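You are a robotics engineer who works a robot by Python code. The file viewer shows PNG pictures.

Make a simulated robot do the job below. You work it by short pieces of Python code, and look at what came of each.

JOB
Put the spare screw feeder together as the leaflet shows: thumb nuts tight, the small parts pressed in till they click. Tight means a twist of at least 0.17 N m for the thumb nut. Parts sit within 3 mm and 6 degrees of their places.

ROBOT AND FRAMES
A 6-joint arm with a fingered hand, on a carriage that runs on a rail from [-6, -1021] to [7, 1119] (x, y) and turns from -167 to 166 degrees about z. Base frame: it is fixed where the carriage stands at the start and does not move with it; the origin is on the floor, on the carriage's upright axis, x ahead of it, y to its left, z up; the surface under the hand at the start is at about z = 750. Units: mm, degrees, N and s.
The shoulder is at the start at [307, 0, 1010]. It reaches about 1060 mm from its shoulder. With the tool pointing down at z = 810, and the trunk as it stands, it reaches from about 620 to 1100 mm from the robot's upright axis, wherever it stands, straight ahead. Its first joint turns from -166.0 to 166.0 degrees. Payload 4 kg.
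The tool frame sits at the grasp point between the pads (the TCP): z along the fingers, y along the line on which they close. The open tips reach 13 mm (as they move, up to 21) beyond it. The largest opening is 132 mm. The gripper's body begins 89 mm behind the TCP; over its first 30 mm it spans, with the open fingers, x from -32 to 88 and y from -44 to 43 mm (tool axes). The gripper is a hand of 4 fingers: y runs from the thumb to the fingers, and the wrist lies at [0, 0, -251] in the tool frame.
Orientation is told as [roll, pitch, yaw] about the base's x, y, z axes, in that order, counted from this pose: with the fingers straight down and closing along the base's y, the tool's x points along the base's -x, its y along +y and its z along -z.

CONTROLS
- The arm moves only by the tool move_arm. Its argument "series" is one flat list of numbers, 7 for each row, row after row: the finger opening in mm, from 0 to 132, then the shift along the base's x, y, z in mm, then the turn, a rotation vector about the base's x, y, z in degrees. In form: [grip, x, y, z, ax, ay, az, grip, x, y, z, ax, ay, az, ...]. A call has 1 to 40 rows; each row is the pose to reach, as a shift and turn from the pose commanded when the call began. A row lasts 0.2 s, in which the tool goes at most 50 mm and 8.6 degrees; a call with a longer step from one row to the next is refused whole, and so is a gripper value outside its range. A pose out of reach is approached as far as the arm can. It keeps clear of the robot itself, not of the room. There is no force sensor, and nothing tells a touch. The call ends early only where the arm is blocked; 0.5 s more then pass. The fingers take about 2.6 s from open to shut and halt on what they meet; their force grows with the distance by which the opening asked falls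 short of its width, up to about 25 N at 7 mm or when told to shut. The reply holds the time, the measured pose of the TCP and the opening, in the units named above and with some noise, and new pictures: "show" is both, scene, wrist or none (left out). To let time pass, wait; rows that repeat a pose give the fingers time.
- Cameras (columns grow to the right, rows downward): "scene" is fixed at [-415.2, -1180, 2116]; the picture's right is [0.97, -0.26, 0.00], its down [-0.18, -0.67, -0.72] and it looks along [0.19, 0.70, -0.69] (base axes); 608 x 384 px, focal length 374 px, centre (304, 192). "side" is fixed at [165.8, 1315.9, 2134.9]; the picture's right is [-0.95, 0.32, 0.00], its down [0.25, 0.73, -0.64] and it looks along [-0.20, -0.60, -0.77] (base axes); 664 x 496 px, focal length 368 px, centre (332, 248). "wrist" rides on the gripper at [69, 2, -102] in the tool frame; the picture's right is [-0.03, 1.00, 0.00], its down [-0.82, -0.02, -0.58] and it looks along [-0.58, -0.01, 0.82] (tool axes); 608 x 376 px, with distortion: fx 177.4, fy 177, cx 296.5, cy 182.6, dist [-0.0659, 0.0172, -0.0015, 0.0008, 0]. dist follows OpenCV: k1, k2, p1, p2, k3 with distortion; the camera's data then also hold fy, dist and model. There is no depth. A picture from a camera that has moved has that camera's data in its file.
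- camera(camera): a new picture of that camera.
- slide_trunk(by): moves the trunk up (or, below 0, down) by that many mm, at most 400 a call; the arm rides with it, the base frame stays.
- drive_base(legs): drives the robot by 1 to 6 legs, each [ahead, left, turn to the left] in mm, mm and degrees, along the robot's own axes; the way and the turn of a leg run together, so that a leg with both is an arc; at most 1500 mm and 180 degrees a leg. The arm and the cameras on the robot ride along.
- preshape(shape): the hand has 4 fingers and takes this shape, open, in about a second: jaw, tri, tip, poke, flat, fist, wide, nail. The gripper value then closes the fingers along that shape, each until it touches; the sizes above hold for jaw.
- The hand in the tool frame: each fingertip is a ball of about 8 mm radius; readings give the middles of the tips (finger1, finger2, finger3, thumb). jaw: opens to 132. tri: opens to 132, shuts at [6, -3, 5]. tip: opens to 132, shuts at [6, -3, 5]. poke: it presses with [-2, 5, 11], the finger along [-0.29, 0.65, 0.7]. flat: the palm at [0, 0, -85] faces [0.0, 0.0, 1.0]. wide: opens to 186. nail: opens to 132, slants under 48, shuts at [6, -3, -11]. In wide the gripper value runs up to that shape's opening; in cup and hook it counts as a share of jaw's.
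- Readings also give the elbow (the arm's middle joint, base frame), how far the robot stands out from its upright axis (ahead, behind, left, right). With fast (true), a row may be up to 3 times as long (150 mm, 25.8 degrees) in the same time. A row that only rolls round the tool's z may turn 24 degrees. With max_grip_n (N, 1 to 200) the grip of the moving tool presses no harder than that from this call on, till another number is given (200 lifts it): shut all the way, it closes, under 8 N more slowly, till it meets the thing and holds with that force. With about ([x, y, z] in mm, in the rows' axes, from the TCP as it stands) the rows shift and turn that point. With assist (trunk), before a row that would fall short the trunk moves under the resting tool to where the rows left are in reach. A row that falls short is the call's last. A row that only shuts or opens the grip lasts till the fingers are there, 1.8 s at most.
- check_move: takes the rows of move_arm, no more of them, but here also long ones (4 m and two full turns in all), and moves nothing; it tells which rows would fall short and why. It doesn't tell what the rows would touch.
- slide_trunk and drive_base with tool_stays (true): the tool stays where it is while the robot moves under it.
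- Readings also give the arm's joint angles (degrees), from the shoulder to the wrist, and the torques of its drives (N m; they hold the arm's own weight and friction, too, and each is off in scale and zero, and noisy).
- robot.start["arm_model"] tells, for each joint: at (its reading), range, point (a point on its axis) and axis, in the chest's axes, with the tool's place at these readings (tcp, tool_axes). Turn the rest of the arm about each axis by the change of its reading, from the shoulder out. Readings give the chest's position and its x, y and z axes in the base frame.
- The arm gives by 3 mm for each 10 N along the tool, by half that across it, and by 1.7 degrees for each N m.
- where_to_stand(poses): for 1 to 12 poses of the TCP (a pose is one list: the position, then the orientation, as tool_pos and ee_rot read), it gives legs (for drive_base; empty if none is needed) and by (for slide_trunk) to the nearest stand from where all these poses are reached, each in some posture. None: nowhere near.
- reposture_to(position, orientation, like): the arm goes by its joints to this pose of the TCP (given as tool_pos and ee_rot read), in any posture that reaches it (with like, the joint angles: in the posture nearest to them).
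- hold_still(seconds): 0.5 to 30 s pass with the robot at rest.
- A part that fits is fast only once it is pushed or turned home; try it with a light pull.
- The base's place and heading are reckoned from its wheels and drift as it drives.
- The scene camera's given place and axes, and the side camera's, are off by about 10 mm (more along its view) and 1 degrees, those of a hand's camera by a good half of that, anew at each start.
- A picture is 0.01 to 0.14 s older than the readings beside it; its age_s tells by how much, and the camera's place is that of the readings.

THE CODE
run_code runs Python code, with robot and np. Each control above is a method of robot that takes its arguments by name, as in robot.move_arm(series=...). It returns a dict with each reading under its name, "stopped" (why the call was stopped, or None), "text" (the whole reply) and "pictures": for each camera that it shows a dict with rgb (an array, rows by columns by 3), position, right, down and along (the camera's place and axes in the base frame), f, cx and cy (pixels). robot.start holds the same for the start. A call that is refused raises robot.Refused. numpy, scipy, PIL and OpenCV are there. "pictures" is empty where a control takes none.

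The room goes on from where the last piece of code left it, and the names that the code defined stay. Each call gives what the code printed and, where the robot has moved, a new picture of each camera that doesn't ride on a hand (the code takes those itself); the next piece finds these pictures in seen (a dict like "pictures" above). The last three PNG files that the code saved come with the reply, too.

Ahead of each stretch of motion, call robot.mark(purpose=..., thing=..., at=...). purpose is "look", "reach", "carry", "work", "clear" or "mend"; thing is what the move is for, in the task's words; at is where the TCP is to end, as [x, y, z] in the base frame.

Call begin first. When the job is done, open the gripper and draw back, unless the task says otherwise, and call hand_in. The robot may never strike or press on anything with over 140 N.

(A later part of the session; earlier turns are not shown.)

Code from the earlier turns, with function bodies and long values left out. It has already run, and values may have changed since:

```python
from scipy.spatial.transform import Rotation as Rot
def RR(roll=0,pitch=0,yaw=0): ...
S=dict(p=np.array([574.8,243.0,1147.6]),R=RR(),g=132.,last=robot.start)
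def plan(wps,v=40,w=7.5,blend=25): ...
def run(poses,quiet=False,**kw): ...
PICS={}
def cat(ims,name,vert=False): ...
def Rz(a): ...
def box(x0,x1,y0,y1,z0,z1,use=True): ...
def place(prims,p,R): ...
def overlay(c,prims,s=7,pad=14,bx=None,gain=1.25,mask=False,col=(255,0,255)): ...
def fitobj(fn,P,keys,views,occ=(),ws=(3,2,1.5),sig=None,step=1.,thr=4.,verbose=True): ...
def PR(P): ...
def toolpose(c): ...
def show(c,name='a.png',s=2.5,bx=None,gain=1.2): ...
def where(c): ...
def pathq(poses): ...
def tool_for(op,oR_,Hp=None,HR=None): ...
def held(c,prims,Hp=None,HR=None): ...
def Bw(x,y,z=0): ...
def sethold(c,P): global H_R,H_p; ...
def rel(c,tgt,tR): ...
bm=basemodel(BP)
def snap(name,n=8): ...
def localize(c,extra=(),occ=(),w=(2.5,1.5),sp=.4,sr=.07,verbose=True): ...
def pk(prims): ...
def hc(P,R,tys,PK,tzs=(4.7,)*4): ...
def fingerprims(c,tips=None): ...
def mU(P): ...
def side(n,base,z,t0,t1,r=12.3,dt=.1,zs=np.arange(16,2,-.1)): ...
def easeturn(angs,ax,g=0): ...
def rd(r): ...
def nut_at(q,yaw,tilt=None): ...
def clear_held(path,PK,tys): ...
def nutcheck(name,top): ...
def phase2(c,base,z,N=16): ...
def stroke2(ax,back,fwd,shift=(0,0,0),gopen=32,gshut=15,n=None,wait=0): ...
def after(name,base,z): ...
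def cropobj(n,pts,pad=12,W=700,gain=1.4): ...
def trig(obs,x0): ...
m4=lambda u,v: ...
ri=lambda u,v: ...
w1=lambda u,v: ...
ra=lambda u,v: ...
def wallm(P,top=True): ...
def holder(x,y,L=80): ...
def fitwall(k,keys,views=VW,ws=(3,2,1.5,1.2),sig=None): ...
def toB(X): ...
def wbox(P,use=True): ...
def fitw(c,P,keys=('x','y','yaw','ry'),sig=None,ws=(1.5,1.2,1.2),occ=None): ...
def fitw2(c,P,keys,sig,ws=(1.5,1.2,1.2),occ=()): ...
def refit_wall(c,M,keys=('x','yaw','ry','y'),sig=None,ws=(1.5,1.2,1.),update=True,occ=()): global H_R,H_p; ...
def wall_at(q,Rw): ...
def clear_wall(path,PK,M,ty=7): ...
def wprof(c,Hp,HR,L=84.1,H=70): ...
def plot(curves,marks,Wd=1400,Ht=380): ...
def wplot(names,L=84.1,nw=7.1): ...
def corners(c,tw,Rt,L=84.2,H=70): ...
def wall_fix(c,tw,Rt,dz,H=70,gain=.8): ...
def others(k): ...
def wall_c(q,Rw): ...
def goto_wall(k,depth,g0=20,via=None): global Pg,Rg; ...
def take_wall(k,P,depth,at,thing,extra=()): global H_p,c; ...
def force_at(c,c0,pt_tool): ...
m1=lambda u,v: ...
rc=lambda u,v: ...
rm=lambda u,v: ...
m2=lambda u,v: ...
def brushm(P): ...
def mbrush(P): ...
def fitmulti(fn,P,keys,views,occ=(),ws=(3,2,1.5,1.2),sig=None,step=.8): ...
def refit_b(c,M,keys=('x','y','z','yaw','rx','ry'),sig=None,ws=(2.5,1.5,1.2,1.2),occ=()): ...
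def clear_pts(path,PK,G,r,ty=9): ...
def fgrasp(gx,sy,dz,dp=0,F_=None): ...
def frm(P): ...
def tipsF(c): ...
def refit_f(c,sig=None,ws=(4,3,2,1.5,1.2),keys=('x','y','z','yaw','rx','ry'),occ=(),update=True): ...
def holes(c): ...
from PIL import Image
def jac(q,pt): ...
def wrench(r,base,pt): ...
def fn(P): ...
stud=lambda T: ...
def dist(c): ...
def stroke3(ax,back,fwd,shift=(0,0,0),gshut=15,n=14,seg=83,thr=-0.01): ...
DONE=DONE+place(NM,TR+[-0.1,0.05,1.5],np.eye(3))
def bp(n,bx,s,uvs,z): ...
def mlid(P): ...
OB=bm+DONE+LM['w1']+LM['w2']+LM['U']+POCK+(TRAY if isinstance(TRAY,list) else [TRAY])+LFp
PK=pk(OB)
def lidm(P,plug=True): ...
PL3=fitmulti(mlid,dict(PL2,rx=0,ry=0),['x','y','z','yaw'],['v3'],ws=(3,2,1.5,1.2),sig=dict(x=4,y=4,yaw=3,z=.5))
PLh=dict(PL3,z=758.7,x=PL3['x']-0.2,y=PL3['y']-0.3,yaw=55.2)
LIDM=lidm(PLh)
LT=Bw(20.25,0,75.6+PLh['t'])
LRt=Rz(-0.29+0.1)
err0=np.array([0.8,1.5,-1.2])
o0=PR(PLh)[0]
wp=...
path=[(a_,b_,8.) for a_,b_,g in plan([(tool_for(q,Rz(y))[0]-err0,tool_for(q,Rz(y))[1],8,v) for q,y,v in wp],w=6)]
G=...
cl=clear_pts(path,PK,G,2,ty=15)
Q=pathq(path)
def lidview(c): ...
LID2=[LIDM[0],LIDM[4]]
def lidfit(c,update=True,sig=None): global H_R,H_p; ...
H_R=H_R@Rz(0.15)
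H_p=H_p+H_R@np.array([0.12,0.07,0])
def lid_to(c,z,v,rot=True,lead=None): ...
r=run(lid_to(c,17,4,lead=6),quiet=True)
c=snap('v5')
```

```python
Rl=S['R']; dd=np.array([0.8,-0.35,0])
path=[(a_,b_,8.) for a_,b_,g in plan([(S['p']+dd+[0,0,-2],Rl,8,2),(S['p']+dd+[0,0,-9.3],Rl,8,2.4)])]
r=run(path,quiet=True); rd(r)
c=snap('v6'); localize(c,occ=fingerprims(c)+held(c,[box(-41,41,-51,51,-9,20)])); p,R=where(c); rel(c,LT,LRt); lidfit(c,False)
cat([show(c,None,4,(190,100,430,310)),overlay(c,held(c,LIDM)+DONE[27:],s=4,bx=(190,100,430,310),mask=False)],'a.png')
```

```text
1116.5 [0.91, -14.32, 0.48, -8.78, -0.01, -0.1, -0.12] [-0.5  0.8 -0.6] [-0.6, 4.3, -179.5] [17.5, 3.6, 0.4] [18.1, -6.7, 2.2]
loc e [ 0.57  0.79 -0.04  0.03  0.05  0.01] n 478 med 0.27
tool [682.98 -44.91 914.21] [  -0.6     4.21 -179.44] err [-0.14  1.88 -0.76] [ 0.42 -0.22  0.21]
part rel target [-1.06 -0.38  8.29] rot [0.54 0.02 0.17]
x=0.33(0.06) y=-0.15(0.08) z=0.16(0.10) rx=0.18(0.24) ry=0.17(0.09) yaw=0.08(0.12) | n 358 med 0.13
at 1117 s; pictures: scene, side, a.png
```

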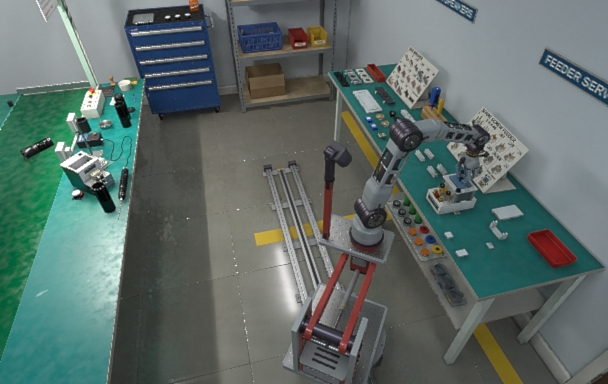

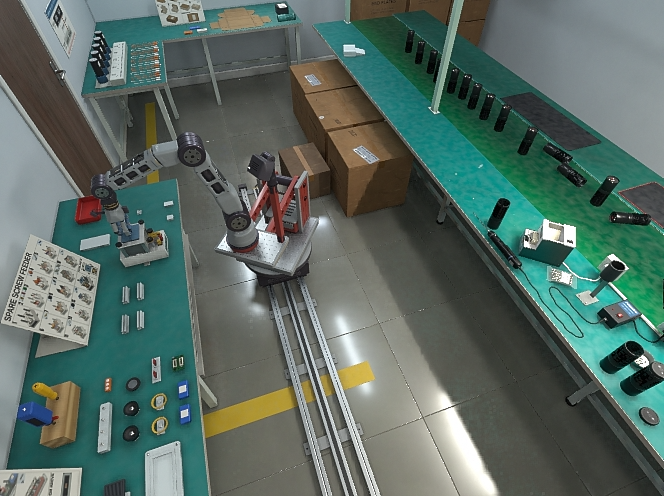

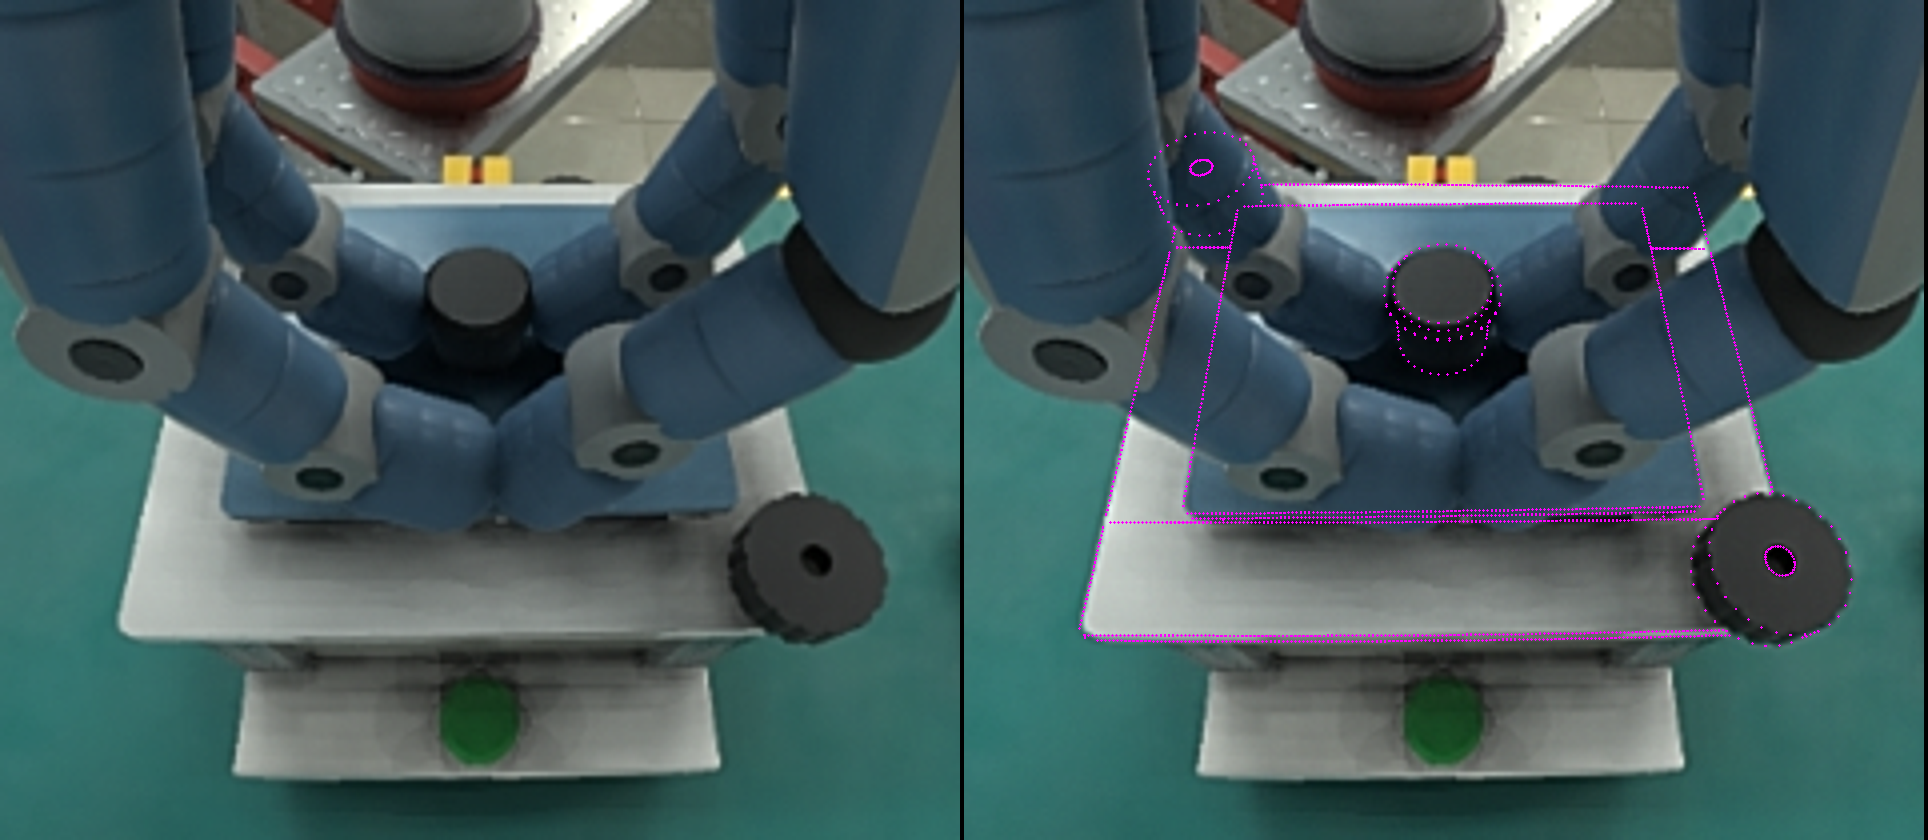

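```python
c_free=c; dd=np.array([0.8,0.4,0])
path=[(a_,b_,8.) for a_,b_,g in plan([(S['p']+dd+[0,0,-1.2],Rl,8,1.2),(S['p']+dd+[0,0,-5.5],Rl,8,1.1)])]
r=run(path,quiet=True); rd(r)
c=snap('v7'); localize(c,occ=fingerprims(c)+held(c,[box(-41,41,-51,51,-9,20)])); p,R=where(c); rel(c,LT,LRt); lidfit(c,False)
base2=np.array([0.87,-14.0,0.39,-9.0,0.0,-0.07,-0.12]); print(wrench(r,base2,LT+[0,0,11]))
cat([show(c,None,4,(190,100,430,310)),overlay(c,held(c,LIDM)+DONE[27:],s=4,bx=(190,100,430,310),mask=False)],'a.png')
```

```text
1118.1 [0.34, -13.31, 0.33, -9.0, 0.02, -0.41, -0.11] [-1.1  0.2  0.3] [-0.6, 4.3, -179.6] [17.5, 3.6, 0.4] [18.1, -6.7, 2.2]
loc e [ 1.03  0.43 -0.65  0.01 -0.06  0.04] n 472 med 0.35
tool [684.09 -44.76 909.34] [  -0.56    4.32 -179.48] err [ 0.17  1.63 -0.14] [ 0.37 -0.33  0.17]
part rel target [ 0.09 -0.24  3.38] rot [ 0.49 -0.09  0.13]
x=0.19(0.08) y=-0.14(0.08) z=0.29(0.12) rx=0.10(0.24) ry=-2.93(0.08) yaw=-0.59(0.15) | n 338 med 0.08
(array([ 1.25,  0.61, -1.29, -0.03, -0.  , -0.01]), array([0.65, 0.55, 1.04, 0.09, 0.1 , 0.03]))
at 1118 s; pictures: scene, side, a.png
```

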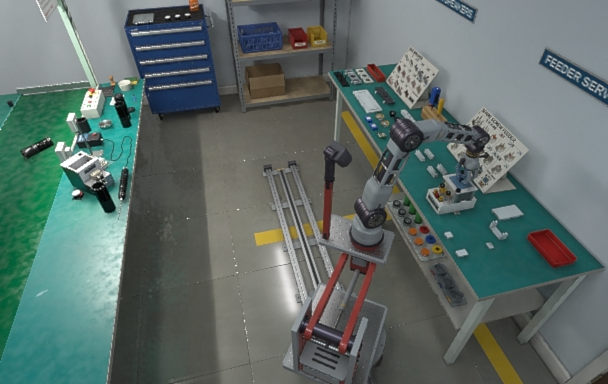

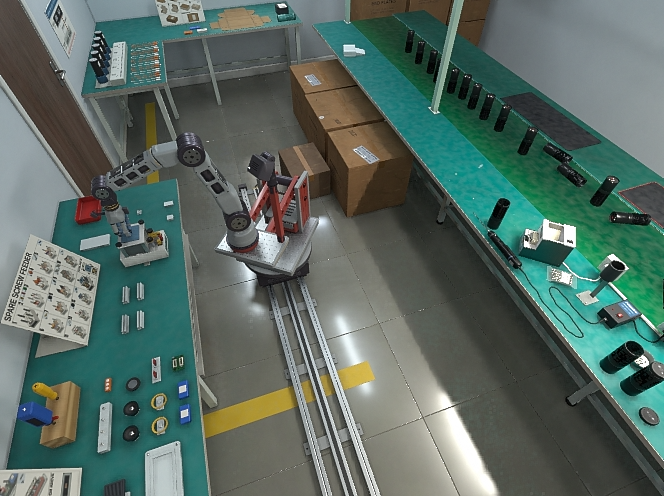

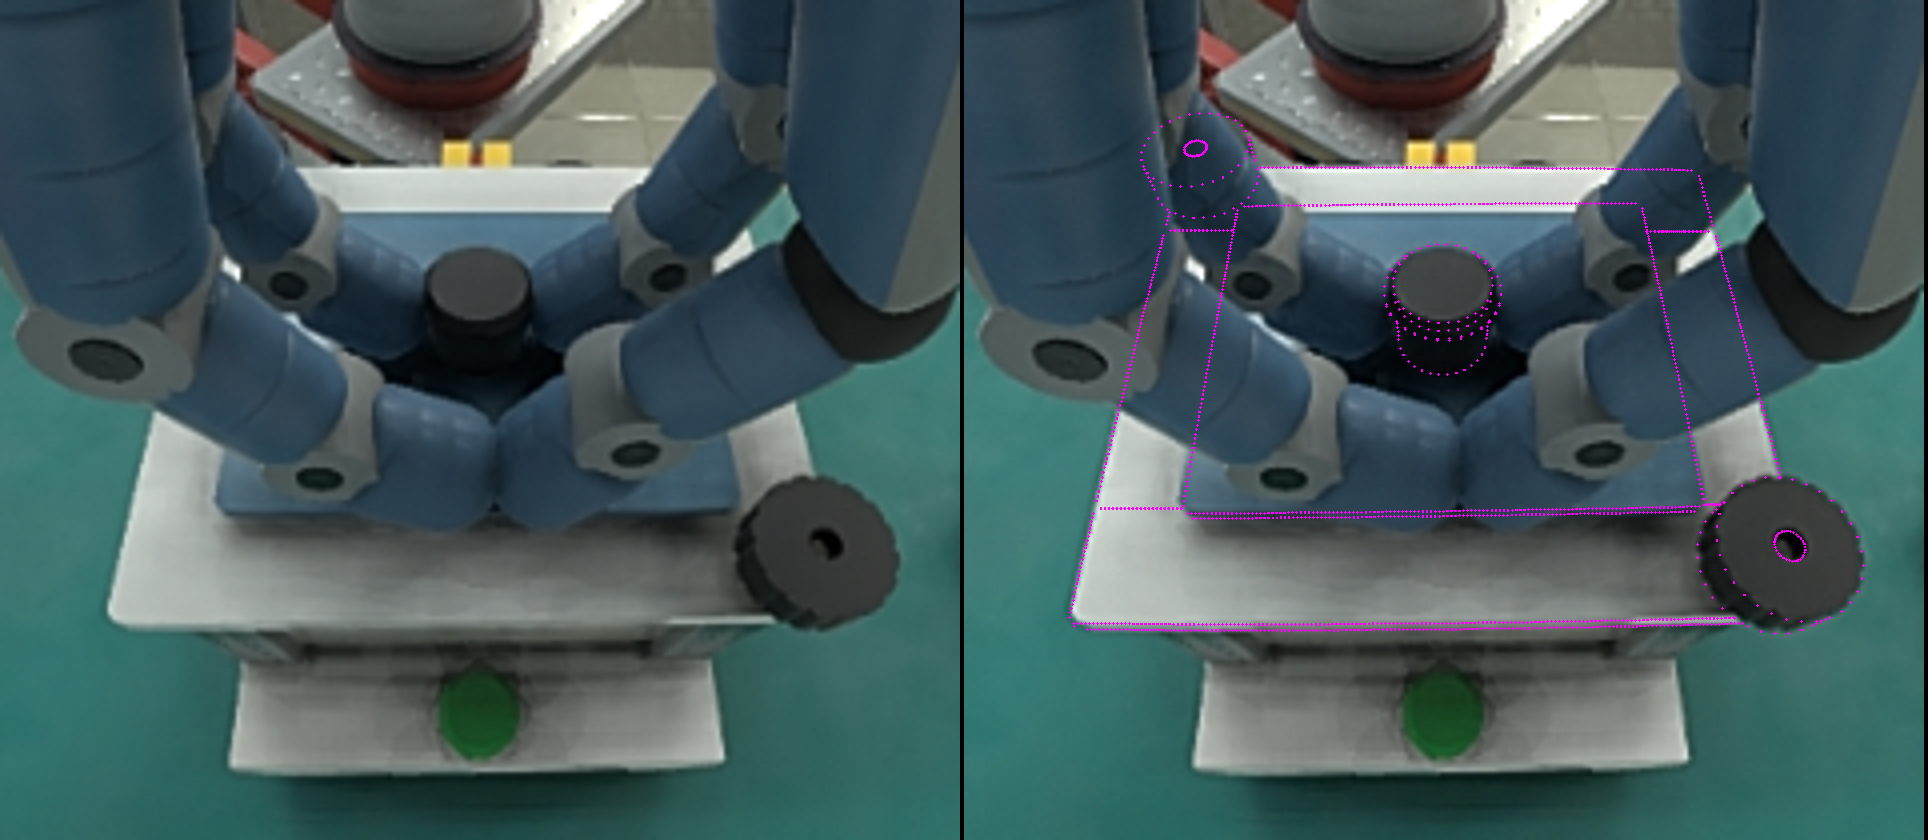

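```python
path=[(S['p']+[-0.6,0.1,0],Rl,8.),(S['p']+[-1.2,0.15,-0.2],Rl,8.),(S['p']+[-1.2,0.15,-1.0],Rl,8.)]
r=run(path,quiet=True); rd(r)
c=snap('v8'); localize(c,occ=fingerprims(c)+held(c,[box(-41,41,-51,51,-9,20)])); p,R=where(c); rel(c,LT,LRt); Hs=(H_p.copy(),H_R.copy()); lidfit(c,True,sig=dict(x=.6,y=.6,z=.6,rx=2,ry=4,yaw=2)); rel(c,LT,LRt)
print(wrench(r,base2,LT+[0,0,11]))
cat([show(c,None,4,(190,100,430,310)),overlay(c,held(c,LIDM)+DONE[27:],s=4,bx=(190,100,430,310),mask=False)],'a.png')
```

```text
1119.1 [0.4, -13.97, 0.33, -8.76, 0.0, 0.05, -0.05] [-0.5  1.5 -0.5] [-0.6, 4.3, -179.6] [17.5, 3.6, 0.4] [18.1, -6.7, 2.2]
loc e [ 0.55  0.34 -0.12 -0.   -0.    0.09] n 523 med 0.26
tool [682.67 -44.19 907.92] [  -0.59    4.27 -179.44] err [-0.05  2.05 -0.56] [ 0.41 -0.28  0.21]
part rel target [-1.35  0.33  1.97] rot [ 0.52 -0.04  0.17]
x=0.44(0.06) y=0.04(0.09) z=0.26(0.11) rx=-0.24(0.25) ry=-1.05(0.09) yaw=-0.04(0.12) | n 362 med 0.08
part rel target [-0.71  0.33  2.23] rot [ 0.28 -1.09  0.12]
(array([-0.48,  0.42, -0.18, -0.04, -0.  , -0.06]), array([0.65, 0.55, 1.03, 0.09, 0.1 , 0.03]))
at 1119 s; pictures: scene, side, a.png
```

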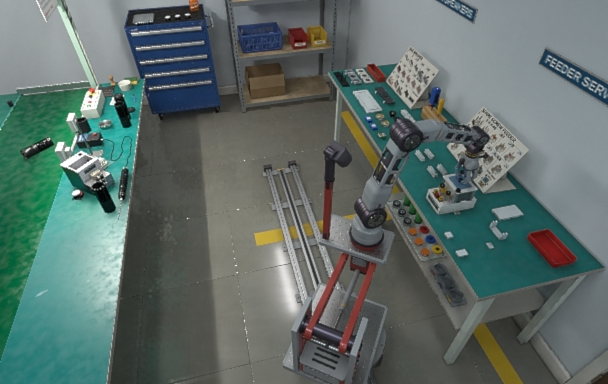

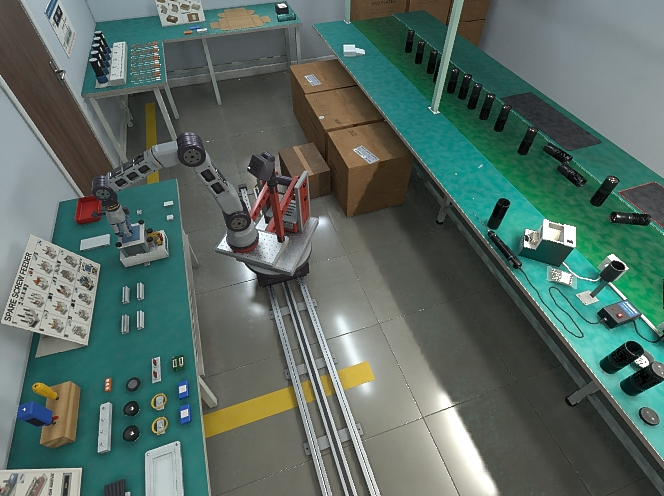

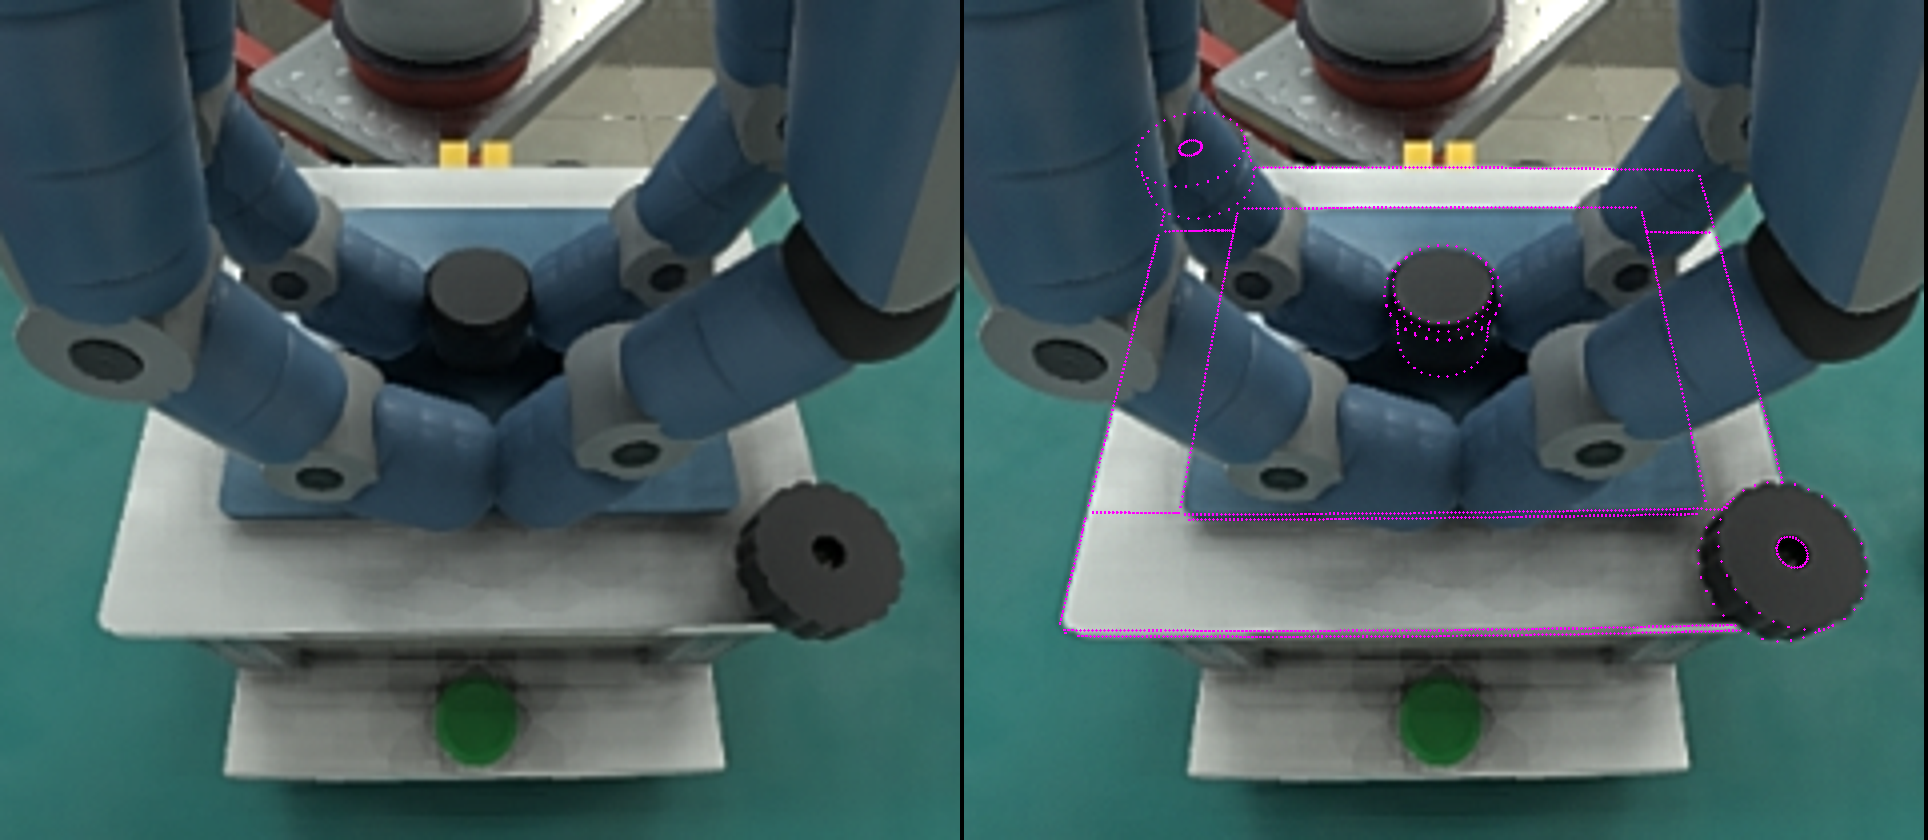

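```python
robot.mark(purpose='work',thing='lid',at=[float(x) for x in S['p']+[0.3,-0.2,-2.4]])
path=[(a_,b_,8.) for a_,b_,g in plan([(S['p']+[0.3,-0.2,-5.5],Rl,8,1.1)])]
r=run(path,quiet=True); rd(r)
c=snap('v9'); localize(c,occ=fingerprims(c)+held(c,[box(-41,41,-51,51,-9,20)])); p,R=where(c); rel(c,LT,LRt); lidfit(c,True,sig=dict(x=.6,y=.6,z=.9,rx=2,ry=4,yaw=2)); rel(c,LT,LRt)
print(wrench(r,base2,LT+[0,0,11]),c['tips'])
cat([show(c,None,4,(190,100,430,310)),overlay(c,held(c,LIDM)+DONE[27:],s=4,bx=(190,100,430,310),mask=False)],'a.png')
```

```text
1120.4 [0.84, -10.47, 0.23, -6.71, -0.02, 0.04, -0.11] [-1.1  0.5  3.1] [-0.6, 4.3, -179.6] [17.5, 3.6, 0.4] [18.1, -6.7, 2.2]
loc e [ 1.15  0.37 -0.02 -0.02 -0.    0.02] n 498 med 0.21
tool [683.9  -44.47 905.26] [  -0.59    4.2  -179.45] err [0.88 1.96 2.28] [ 0.4  -0.21  0.2 ]
part rel target [ 0.5   0.04 -0.4 ] rot [ 0.28 -1.01  0.11]
x=0.04(0.07) y=-0.05(0.08) z=1.18(0.09) rx=-0.12(0.23) ry=1.17(0.08) yaw=-0.16(0.14) | n 357 med 0.12
part rel target [ 0.3  -0.04  0.78] rot [ 0.16  0.16 -0.05]
(array([-0.16, -0.03, -6.59, -0.01,  0.01,  0.01]), array([0.68, 0.55, 1.03, 0.09, 0.1 , 0.03])) [[17.5, 3.6, 0.4], [-17.4, 15.1, 3.6], [-18.5, -16.8, 3.4], [18.1, -6.7, 2.2]]
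at 1120 s; pictures: scene, side, a.png
```

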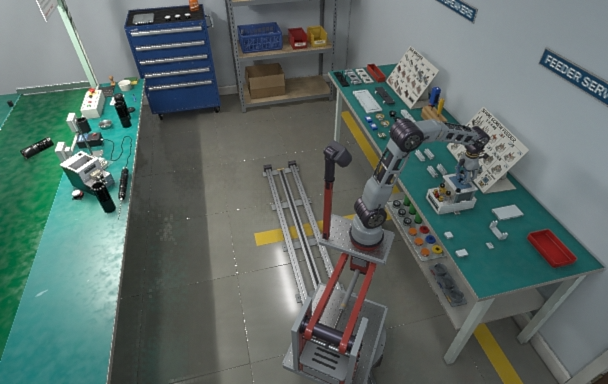

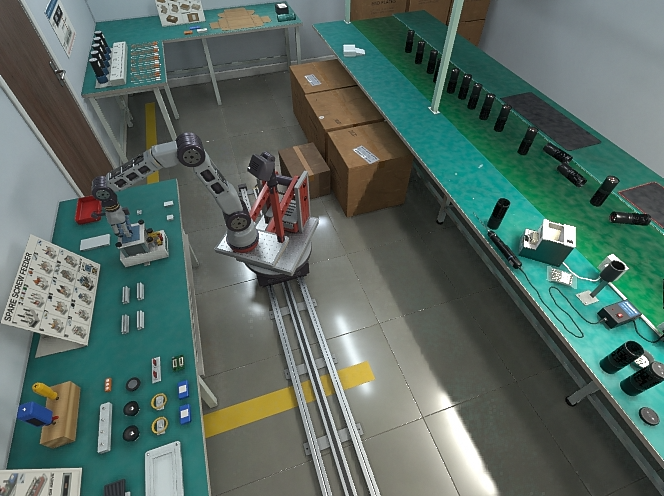

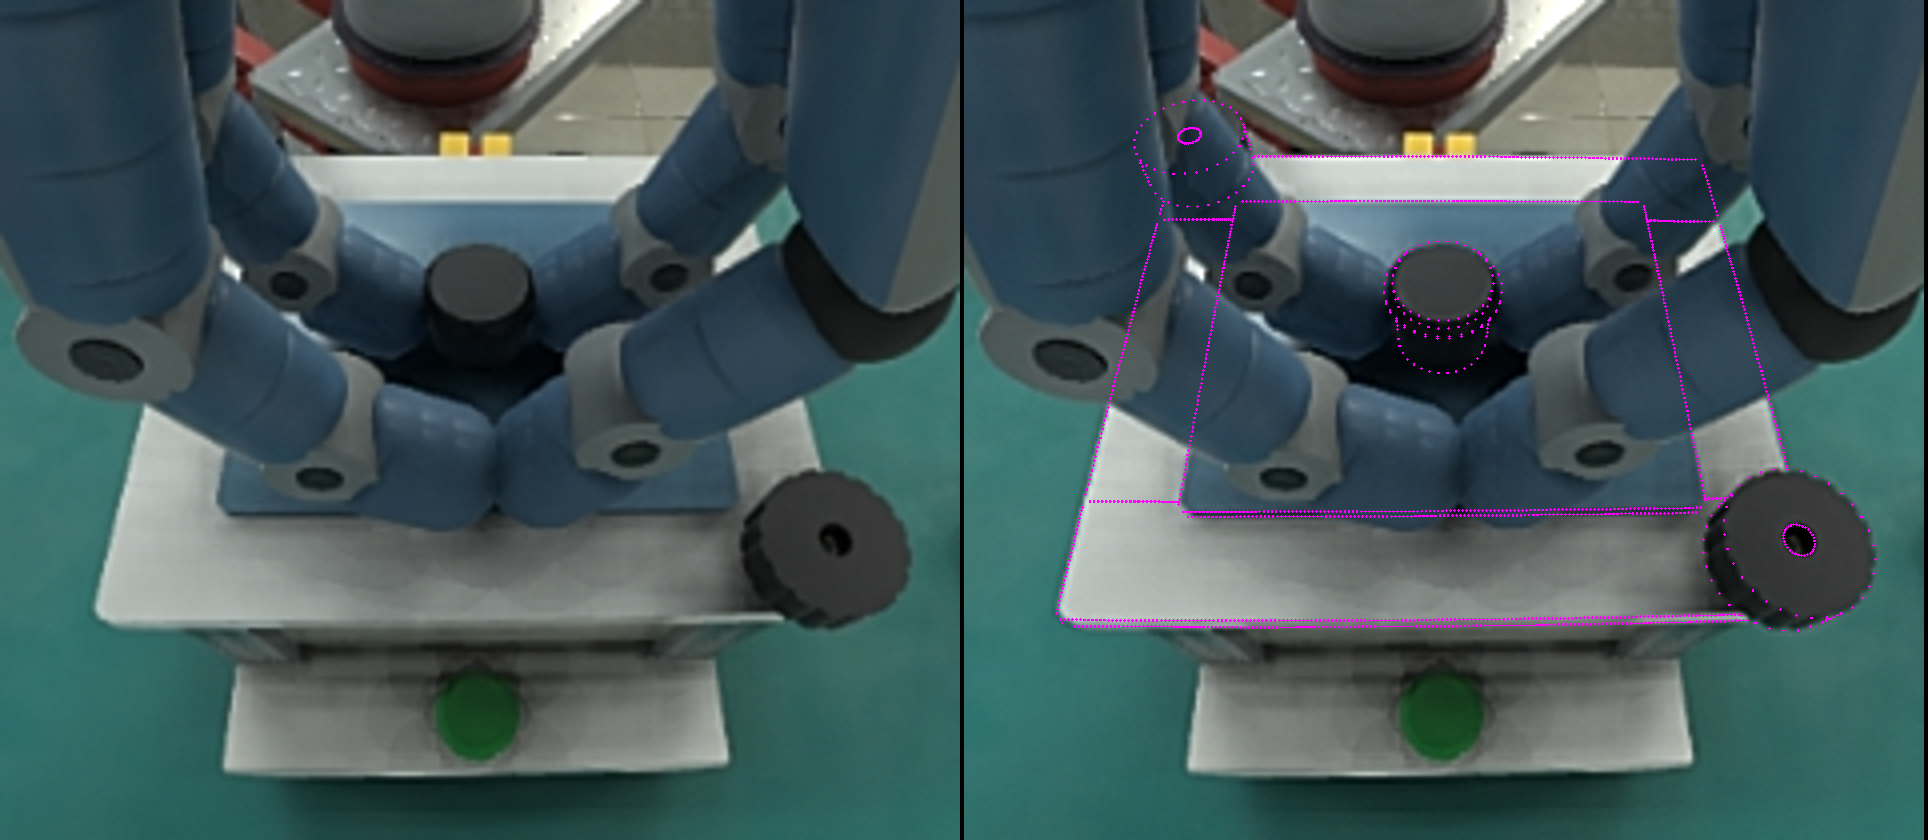

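```python
path=[(a_,b_,8.) for a_,b_,g in plan([(S['p']+[-0.4,0,-5.0],Rl,8,1.7)])]
r=run(path,quiet=True); rd(r)
c=snap('v10'); localize(c,occ=fingerprims(c)+held(c,[box(-41,41,-51,51,-9,20)])); p,R=where(c); rel(c,LT,LRt); lidfit(c,True,sig=dict(x=.6,y=.6,z=.9,rx=2,ry=4,yaw=2)); rel(c,LT,LRt)
print(wrench(r,base2,LT+[0,0,11]),c['tips'])
cat([show(c,None,4,(190,100,430,310)),overlay(c,held(c,LIDM)+DONE[27:],s=4,bx=(190,100,430,310),mask=False)],'a.png')
```

```text
1121.3 [0.56, -7.28, 0.39, -4.47, -0.06, -0.15, -0.12] [0.9 0.5 5.5] [-0.6, 4.1, -179.6] [17.5, 3.6, 0.4] [18.1, -6.7, 2.2]
loc e [-0.1   0.19  0.23 -0.01 -0.01  0.04] n 506 med 0.23
tool [683.74 -44.56 903.17] [  -0.58    4.08 -179.47] err [1.12 1.87 5.19] [ 0.39 -0.09  0.18]
part rel target [ 0.11 -0.12 -1.27] rot [ 0.15  0.27 -0.07]
x=0.33(0.06) y=0.08(0.08) z=1.99(0.10) rx=-0.17(0.22) ry=-0.17(0.08) yaw=0.24(0.11) | n 358 med 0.11
part rel target [ 0.48 -0.08  0.72] rot [-0.02  0.1   0.17]
(array([  0.68,   0.17, -13.29,  -0.03,   0.01,   0.05]), array([0.66, 0.56, 1.03, 0.09, 0.1 , 0.03])) [[17.5, 3.6, 0.4], [-17.4, 15.1, 3.6], [-18.5, -16.8, 3.4], [18.1, -6.7, 2.2]]
at 1121 s; pictures: scene, side, a.png
```

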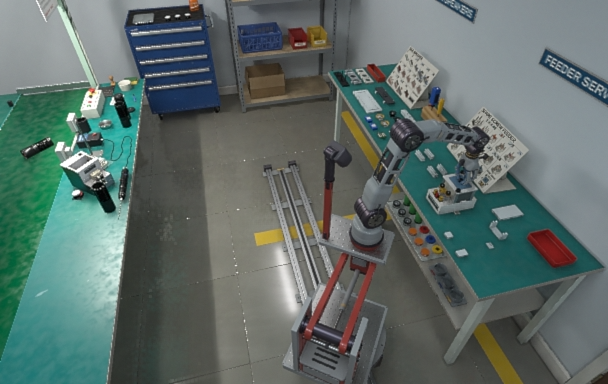

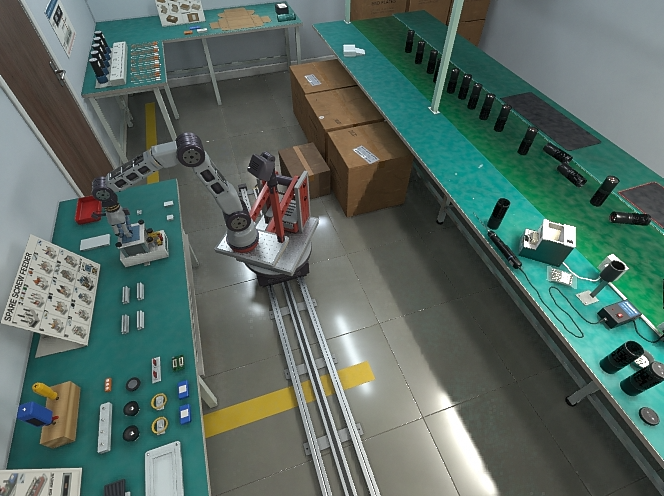

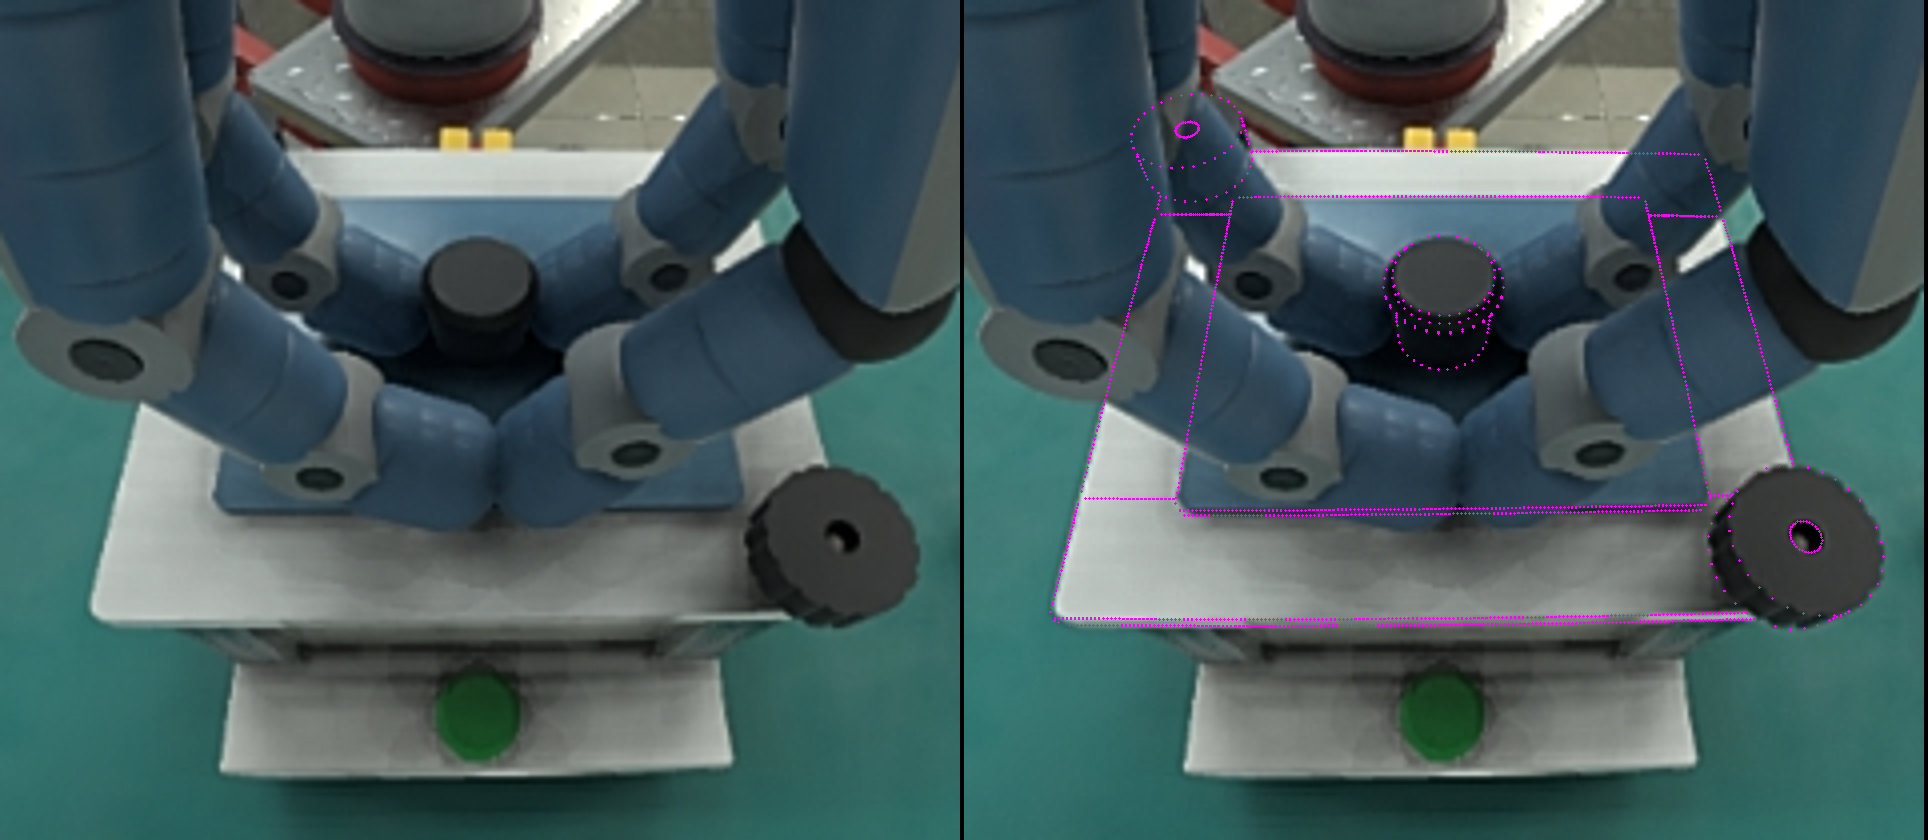

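```python
LIDP=held(c,LIDM); PK=pk(OB+LIDP)
p1=S['p']+[0,0,5.0]; p2=S['p']+[0,0,6.5]
Pend=np.array([630,-50,1050.]); Rend=RR(0,4,-179.6)
sv=dict(S); S['p'],S['g']=p2,40.
rest=plan([(p2+[0,0,26],Rl,44,9),(p2+[-10,0,70],Rl,70,25),(Pend,Rend,110,35)]); S.update(sv)
path=[(p1,Rl,8.),(p1,Rl,40.)]+rest
print([hc(P_,R_,g/2+8.2,PK)[0] for P_,R_,g in path],pathq(path)[-1])
robot.mark(purpose='clear',thing='lid',at=[float(x) for x in Pend])
r=run(path,quiet=True); rd(r); print(r['grip_width'])
DONE_old=list(DONE)
c=snap('z1'); localize(c,occ=fingerprims(c)+LIDP); p,R=where(c)
cat([show(c,None,2),show(c,None,5,(230,180,390,376))],'a.png')
```

```text
[-6.7, 0.1, 8.2, 11.7, 17.2, 34.2, 53.6, 74.9, 94.4, 115.4, 136.5] [49.79  0.78 88.26 -0.15 86.97 92.17  0.  ]
1124.6 [0.38, -10.04, 0.34, -9.22, -0.01, 0.07, -0.1] [ 1.5  0.7 -0.4] [-0.1, 4.3, -179.3] [17.7, 52.4, 6.3] [17.9, -53.8, 5.4]
86.1
loc e [-0.29  0.72  0.22  0.08  0.01  0.01] n 513 med 0.18
tool [ 631.26  -47.7  1049.87] [  -0.15    4.27 -179.37] err [ 1.26  2.3  -0.13] [ 0.16 -0.26  0.24]
at 1125 s; pictures: scene, side
```

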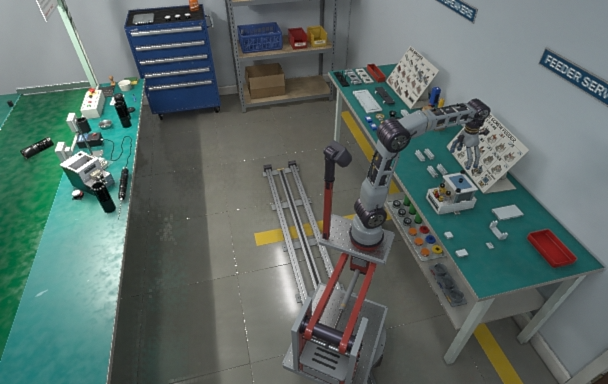

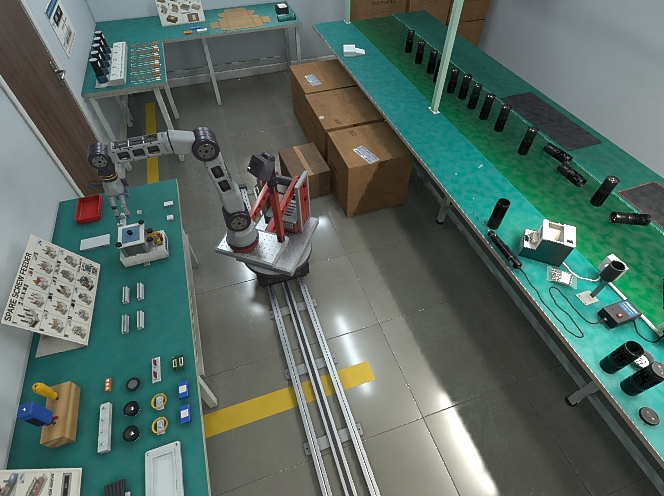

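```python
show(c,'z1.png',2.2)
cat([show(c,None,6,(245,200,375,376)),overlay(c,bm+DONE+LIDP,s=6,bx=(245,200,375,376))],'z2.png')
PLf=fitmulti(lambda P:place(LID2,*PR(P)),dict(x=LT[0],y=LT[1],z=LT[2]+.7,rx=0,ry=0,yaw=-.2),['x','y','z','yaw'],[c],sig=dict(x=2,y=2,z=.7,yaw=2)); print(PR(PLf)[0]-LT)
st=robot.start['pictures']; print(list(st))
ims=[]
for k,bx in (('scene',(330,50,608,310)),('side',(0,170,240,496))):
    now=seen[k]['rgb']; old=st[k]['rgb'] if k in st else now
    ims.append(cat([Image.fromarray(a.astype(np.uint8)).crop(bx).resize(((bx[2]-bx[0])*2,(bx[3]-bx[1])*2),Image.BICUBIC) for a in (old,now)],None))
cat(ims,'z3.png',vert=True)
```

```text
x=666.88(0.05) y=-44.68(0.05) z=888.90(0.20) yaw=0.04(0.09) | n 352 med 0.1
[ 0.56 -0.15  0.75]
['scene', 'wrist', 'side']
at 1125 s; pictures: z1.png, z2.png, z3.png
```

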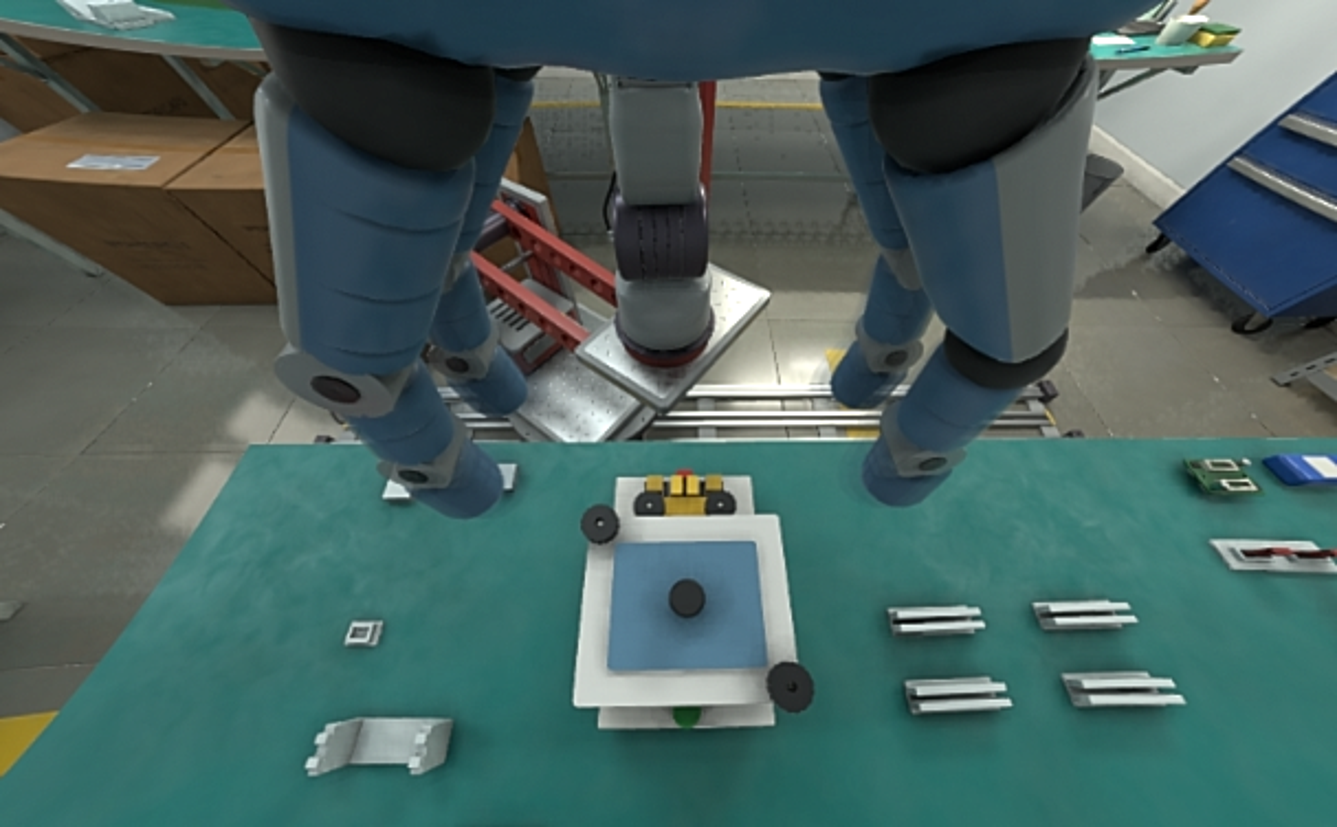

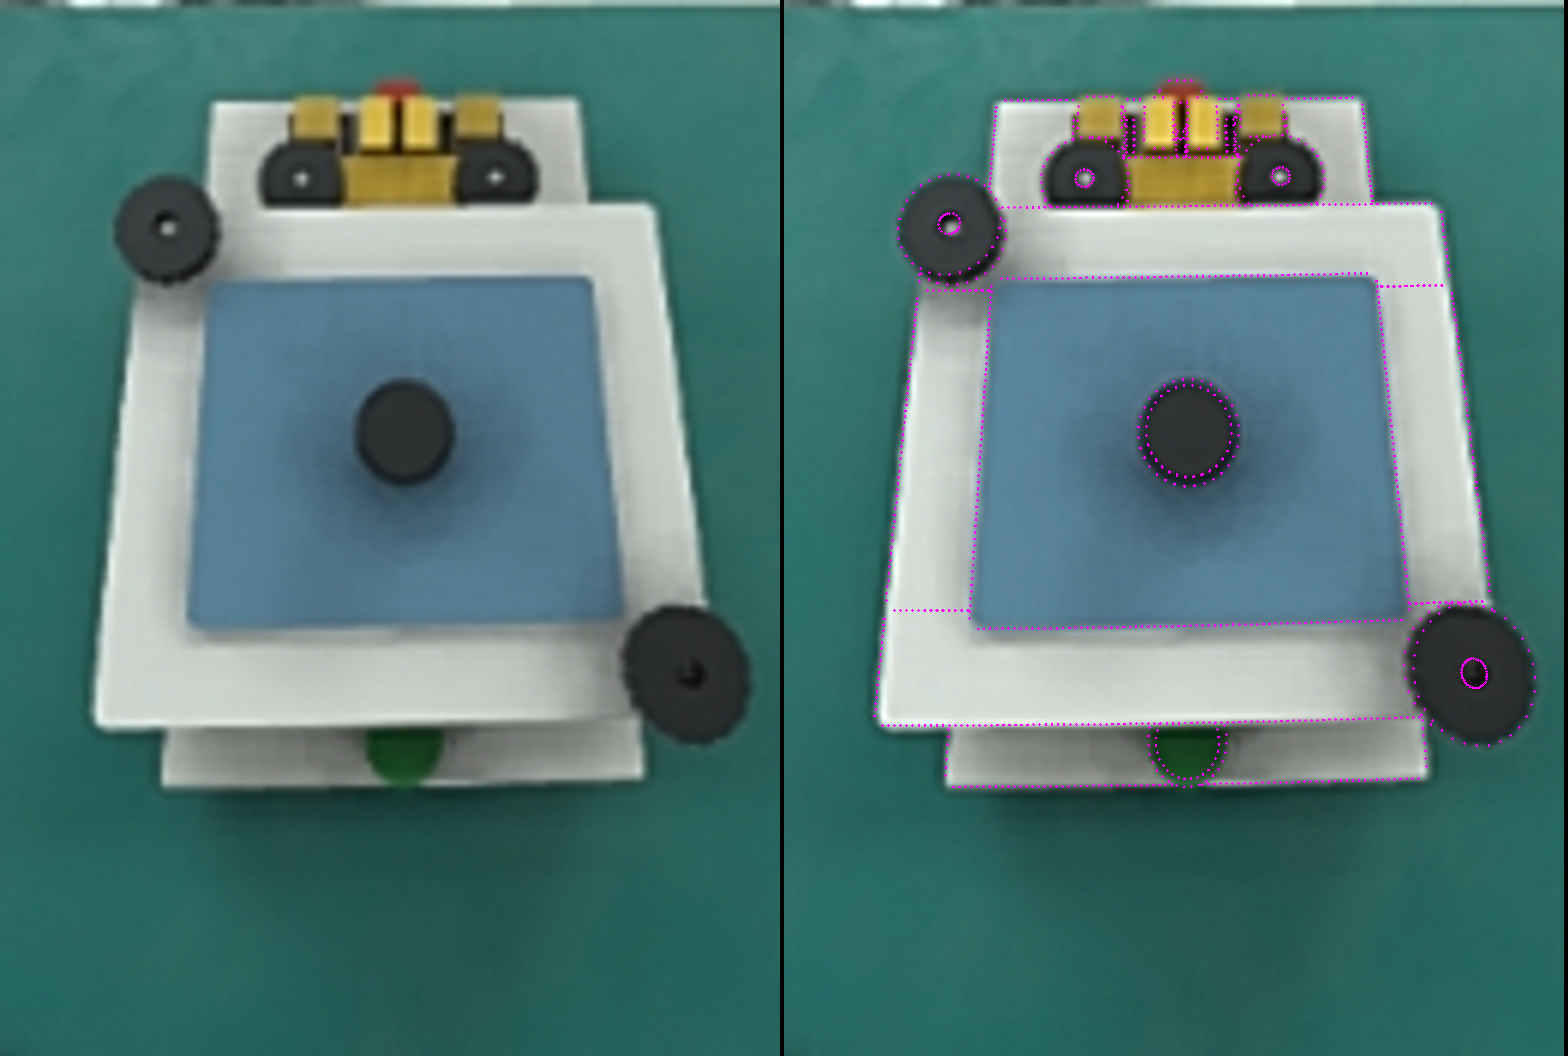

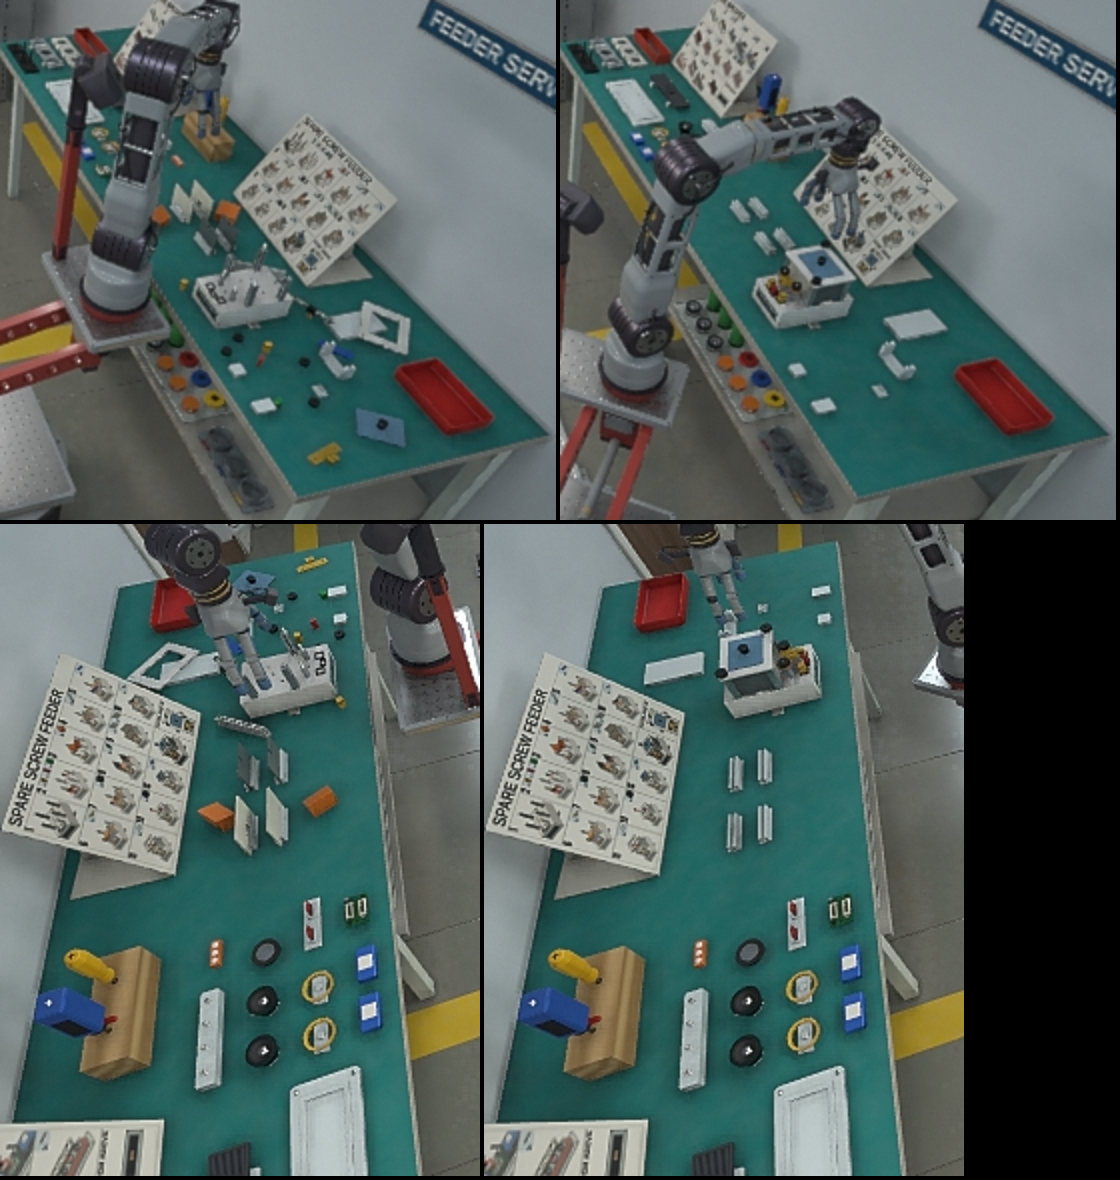

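Request:
hand_in()

```text
Handed in.
```

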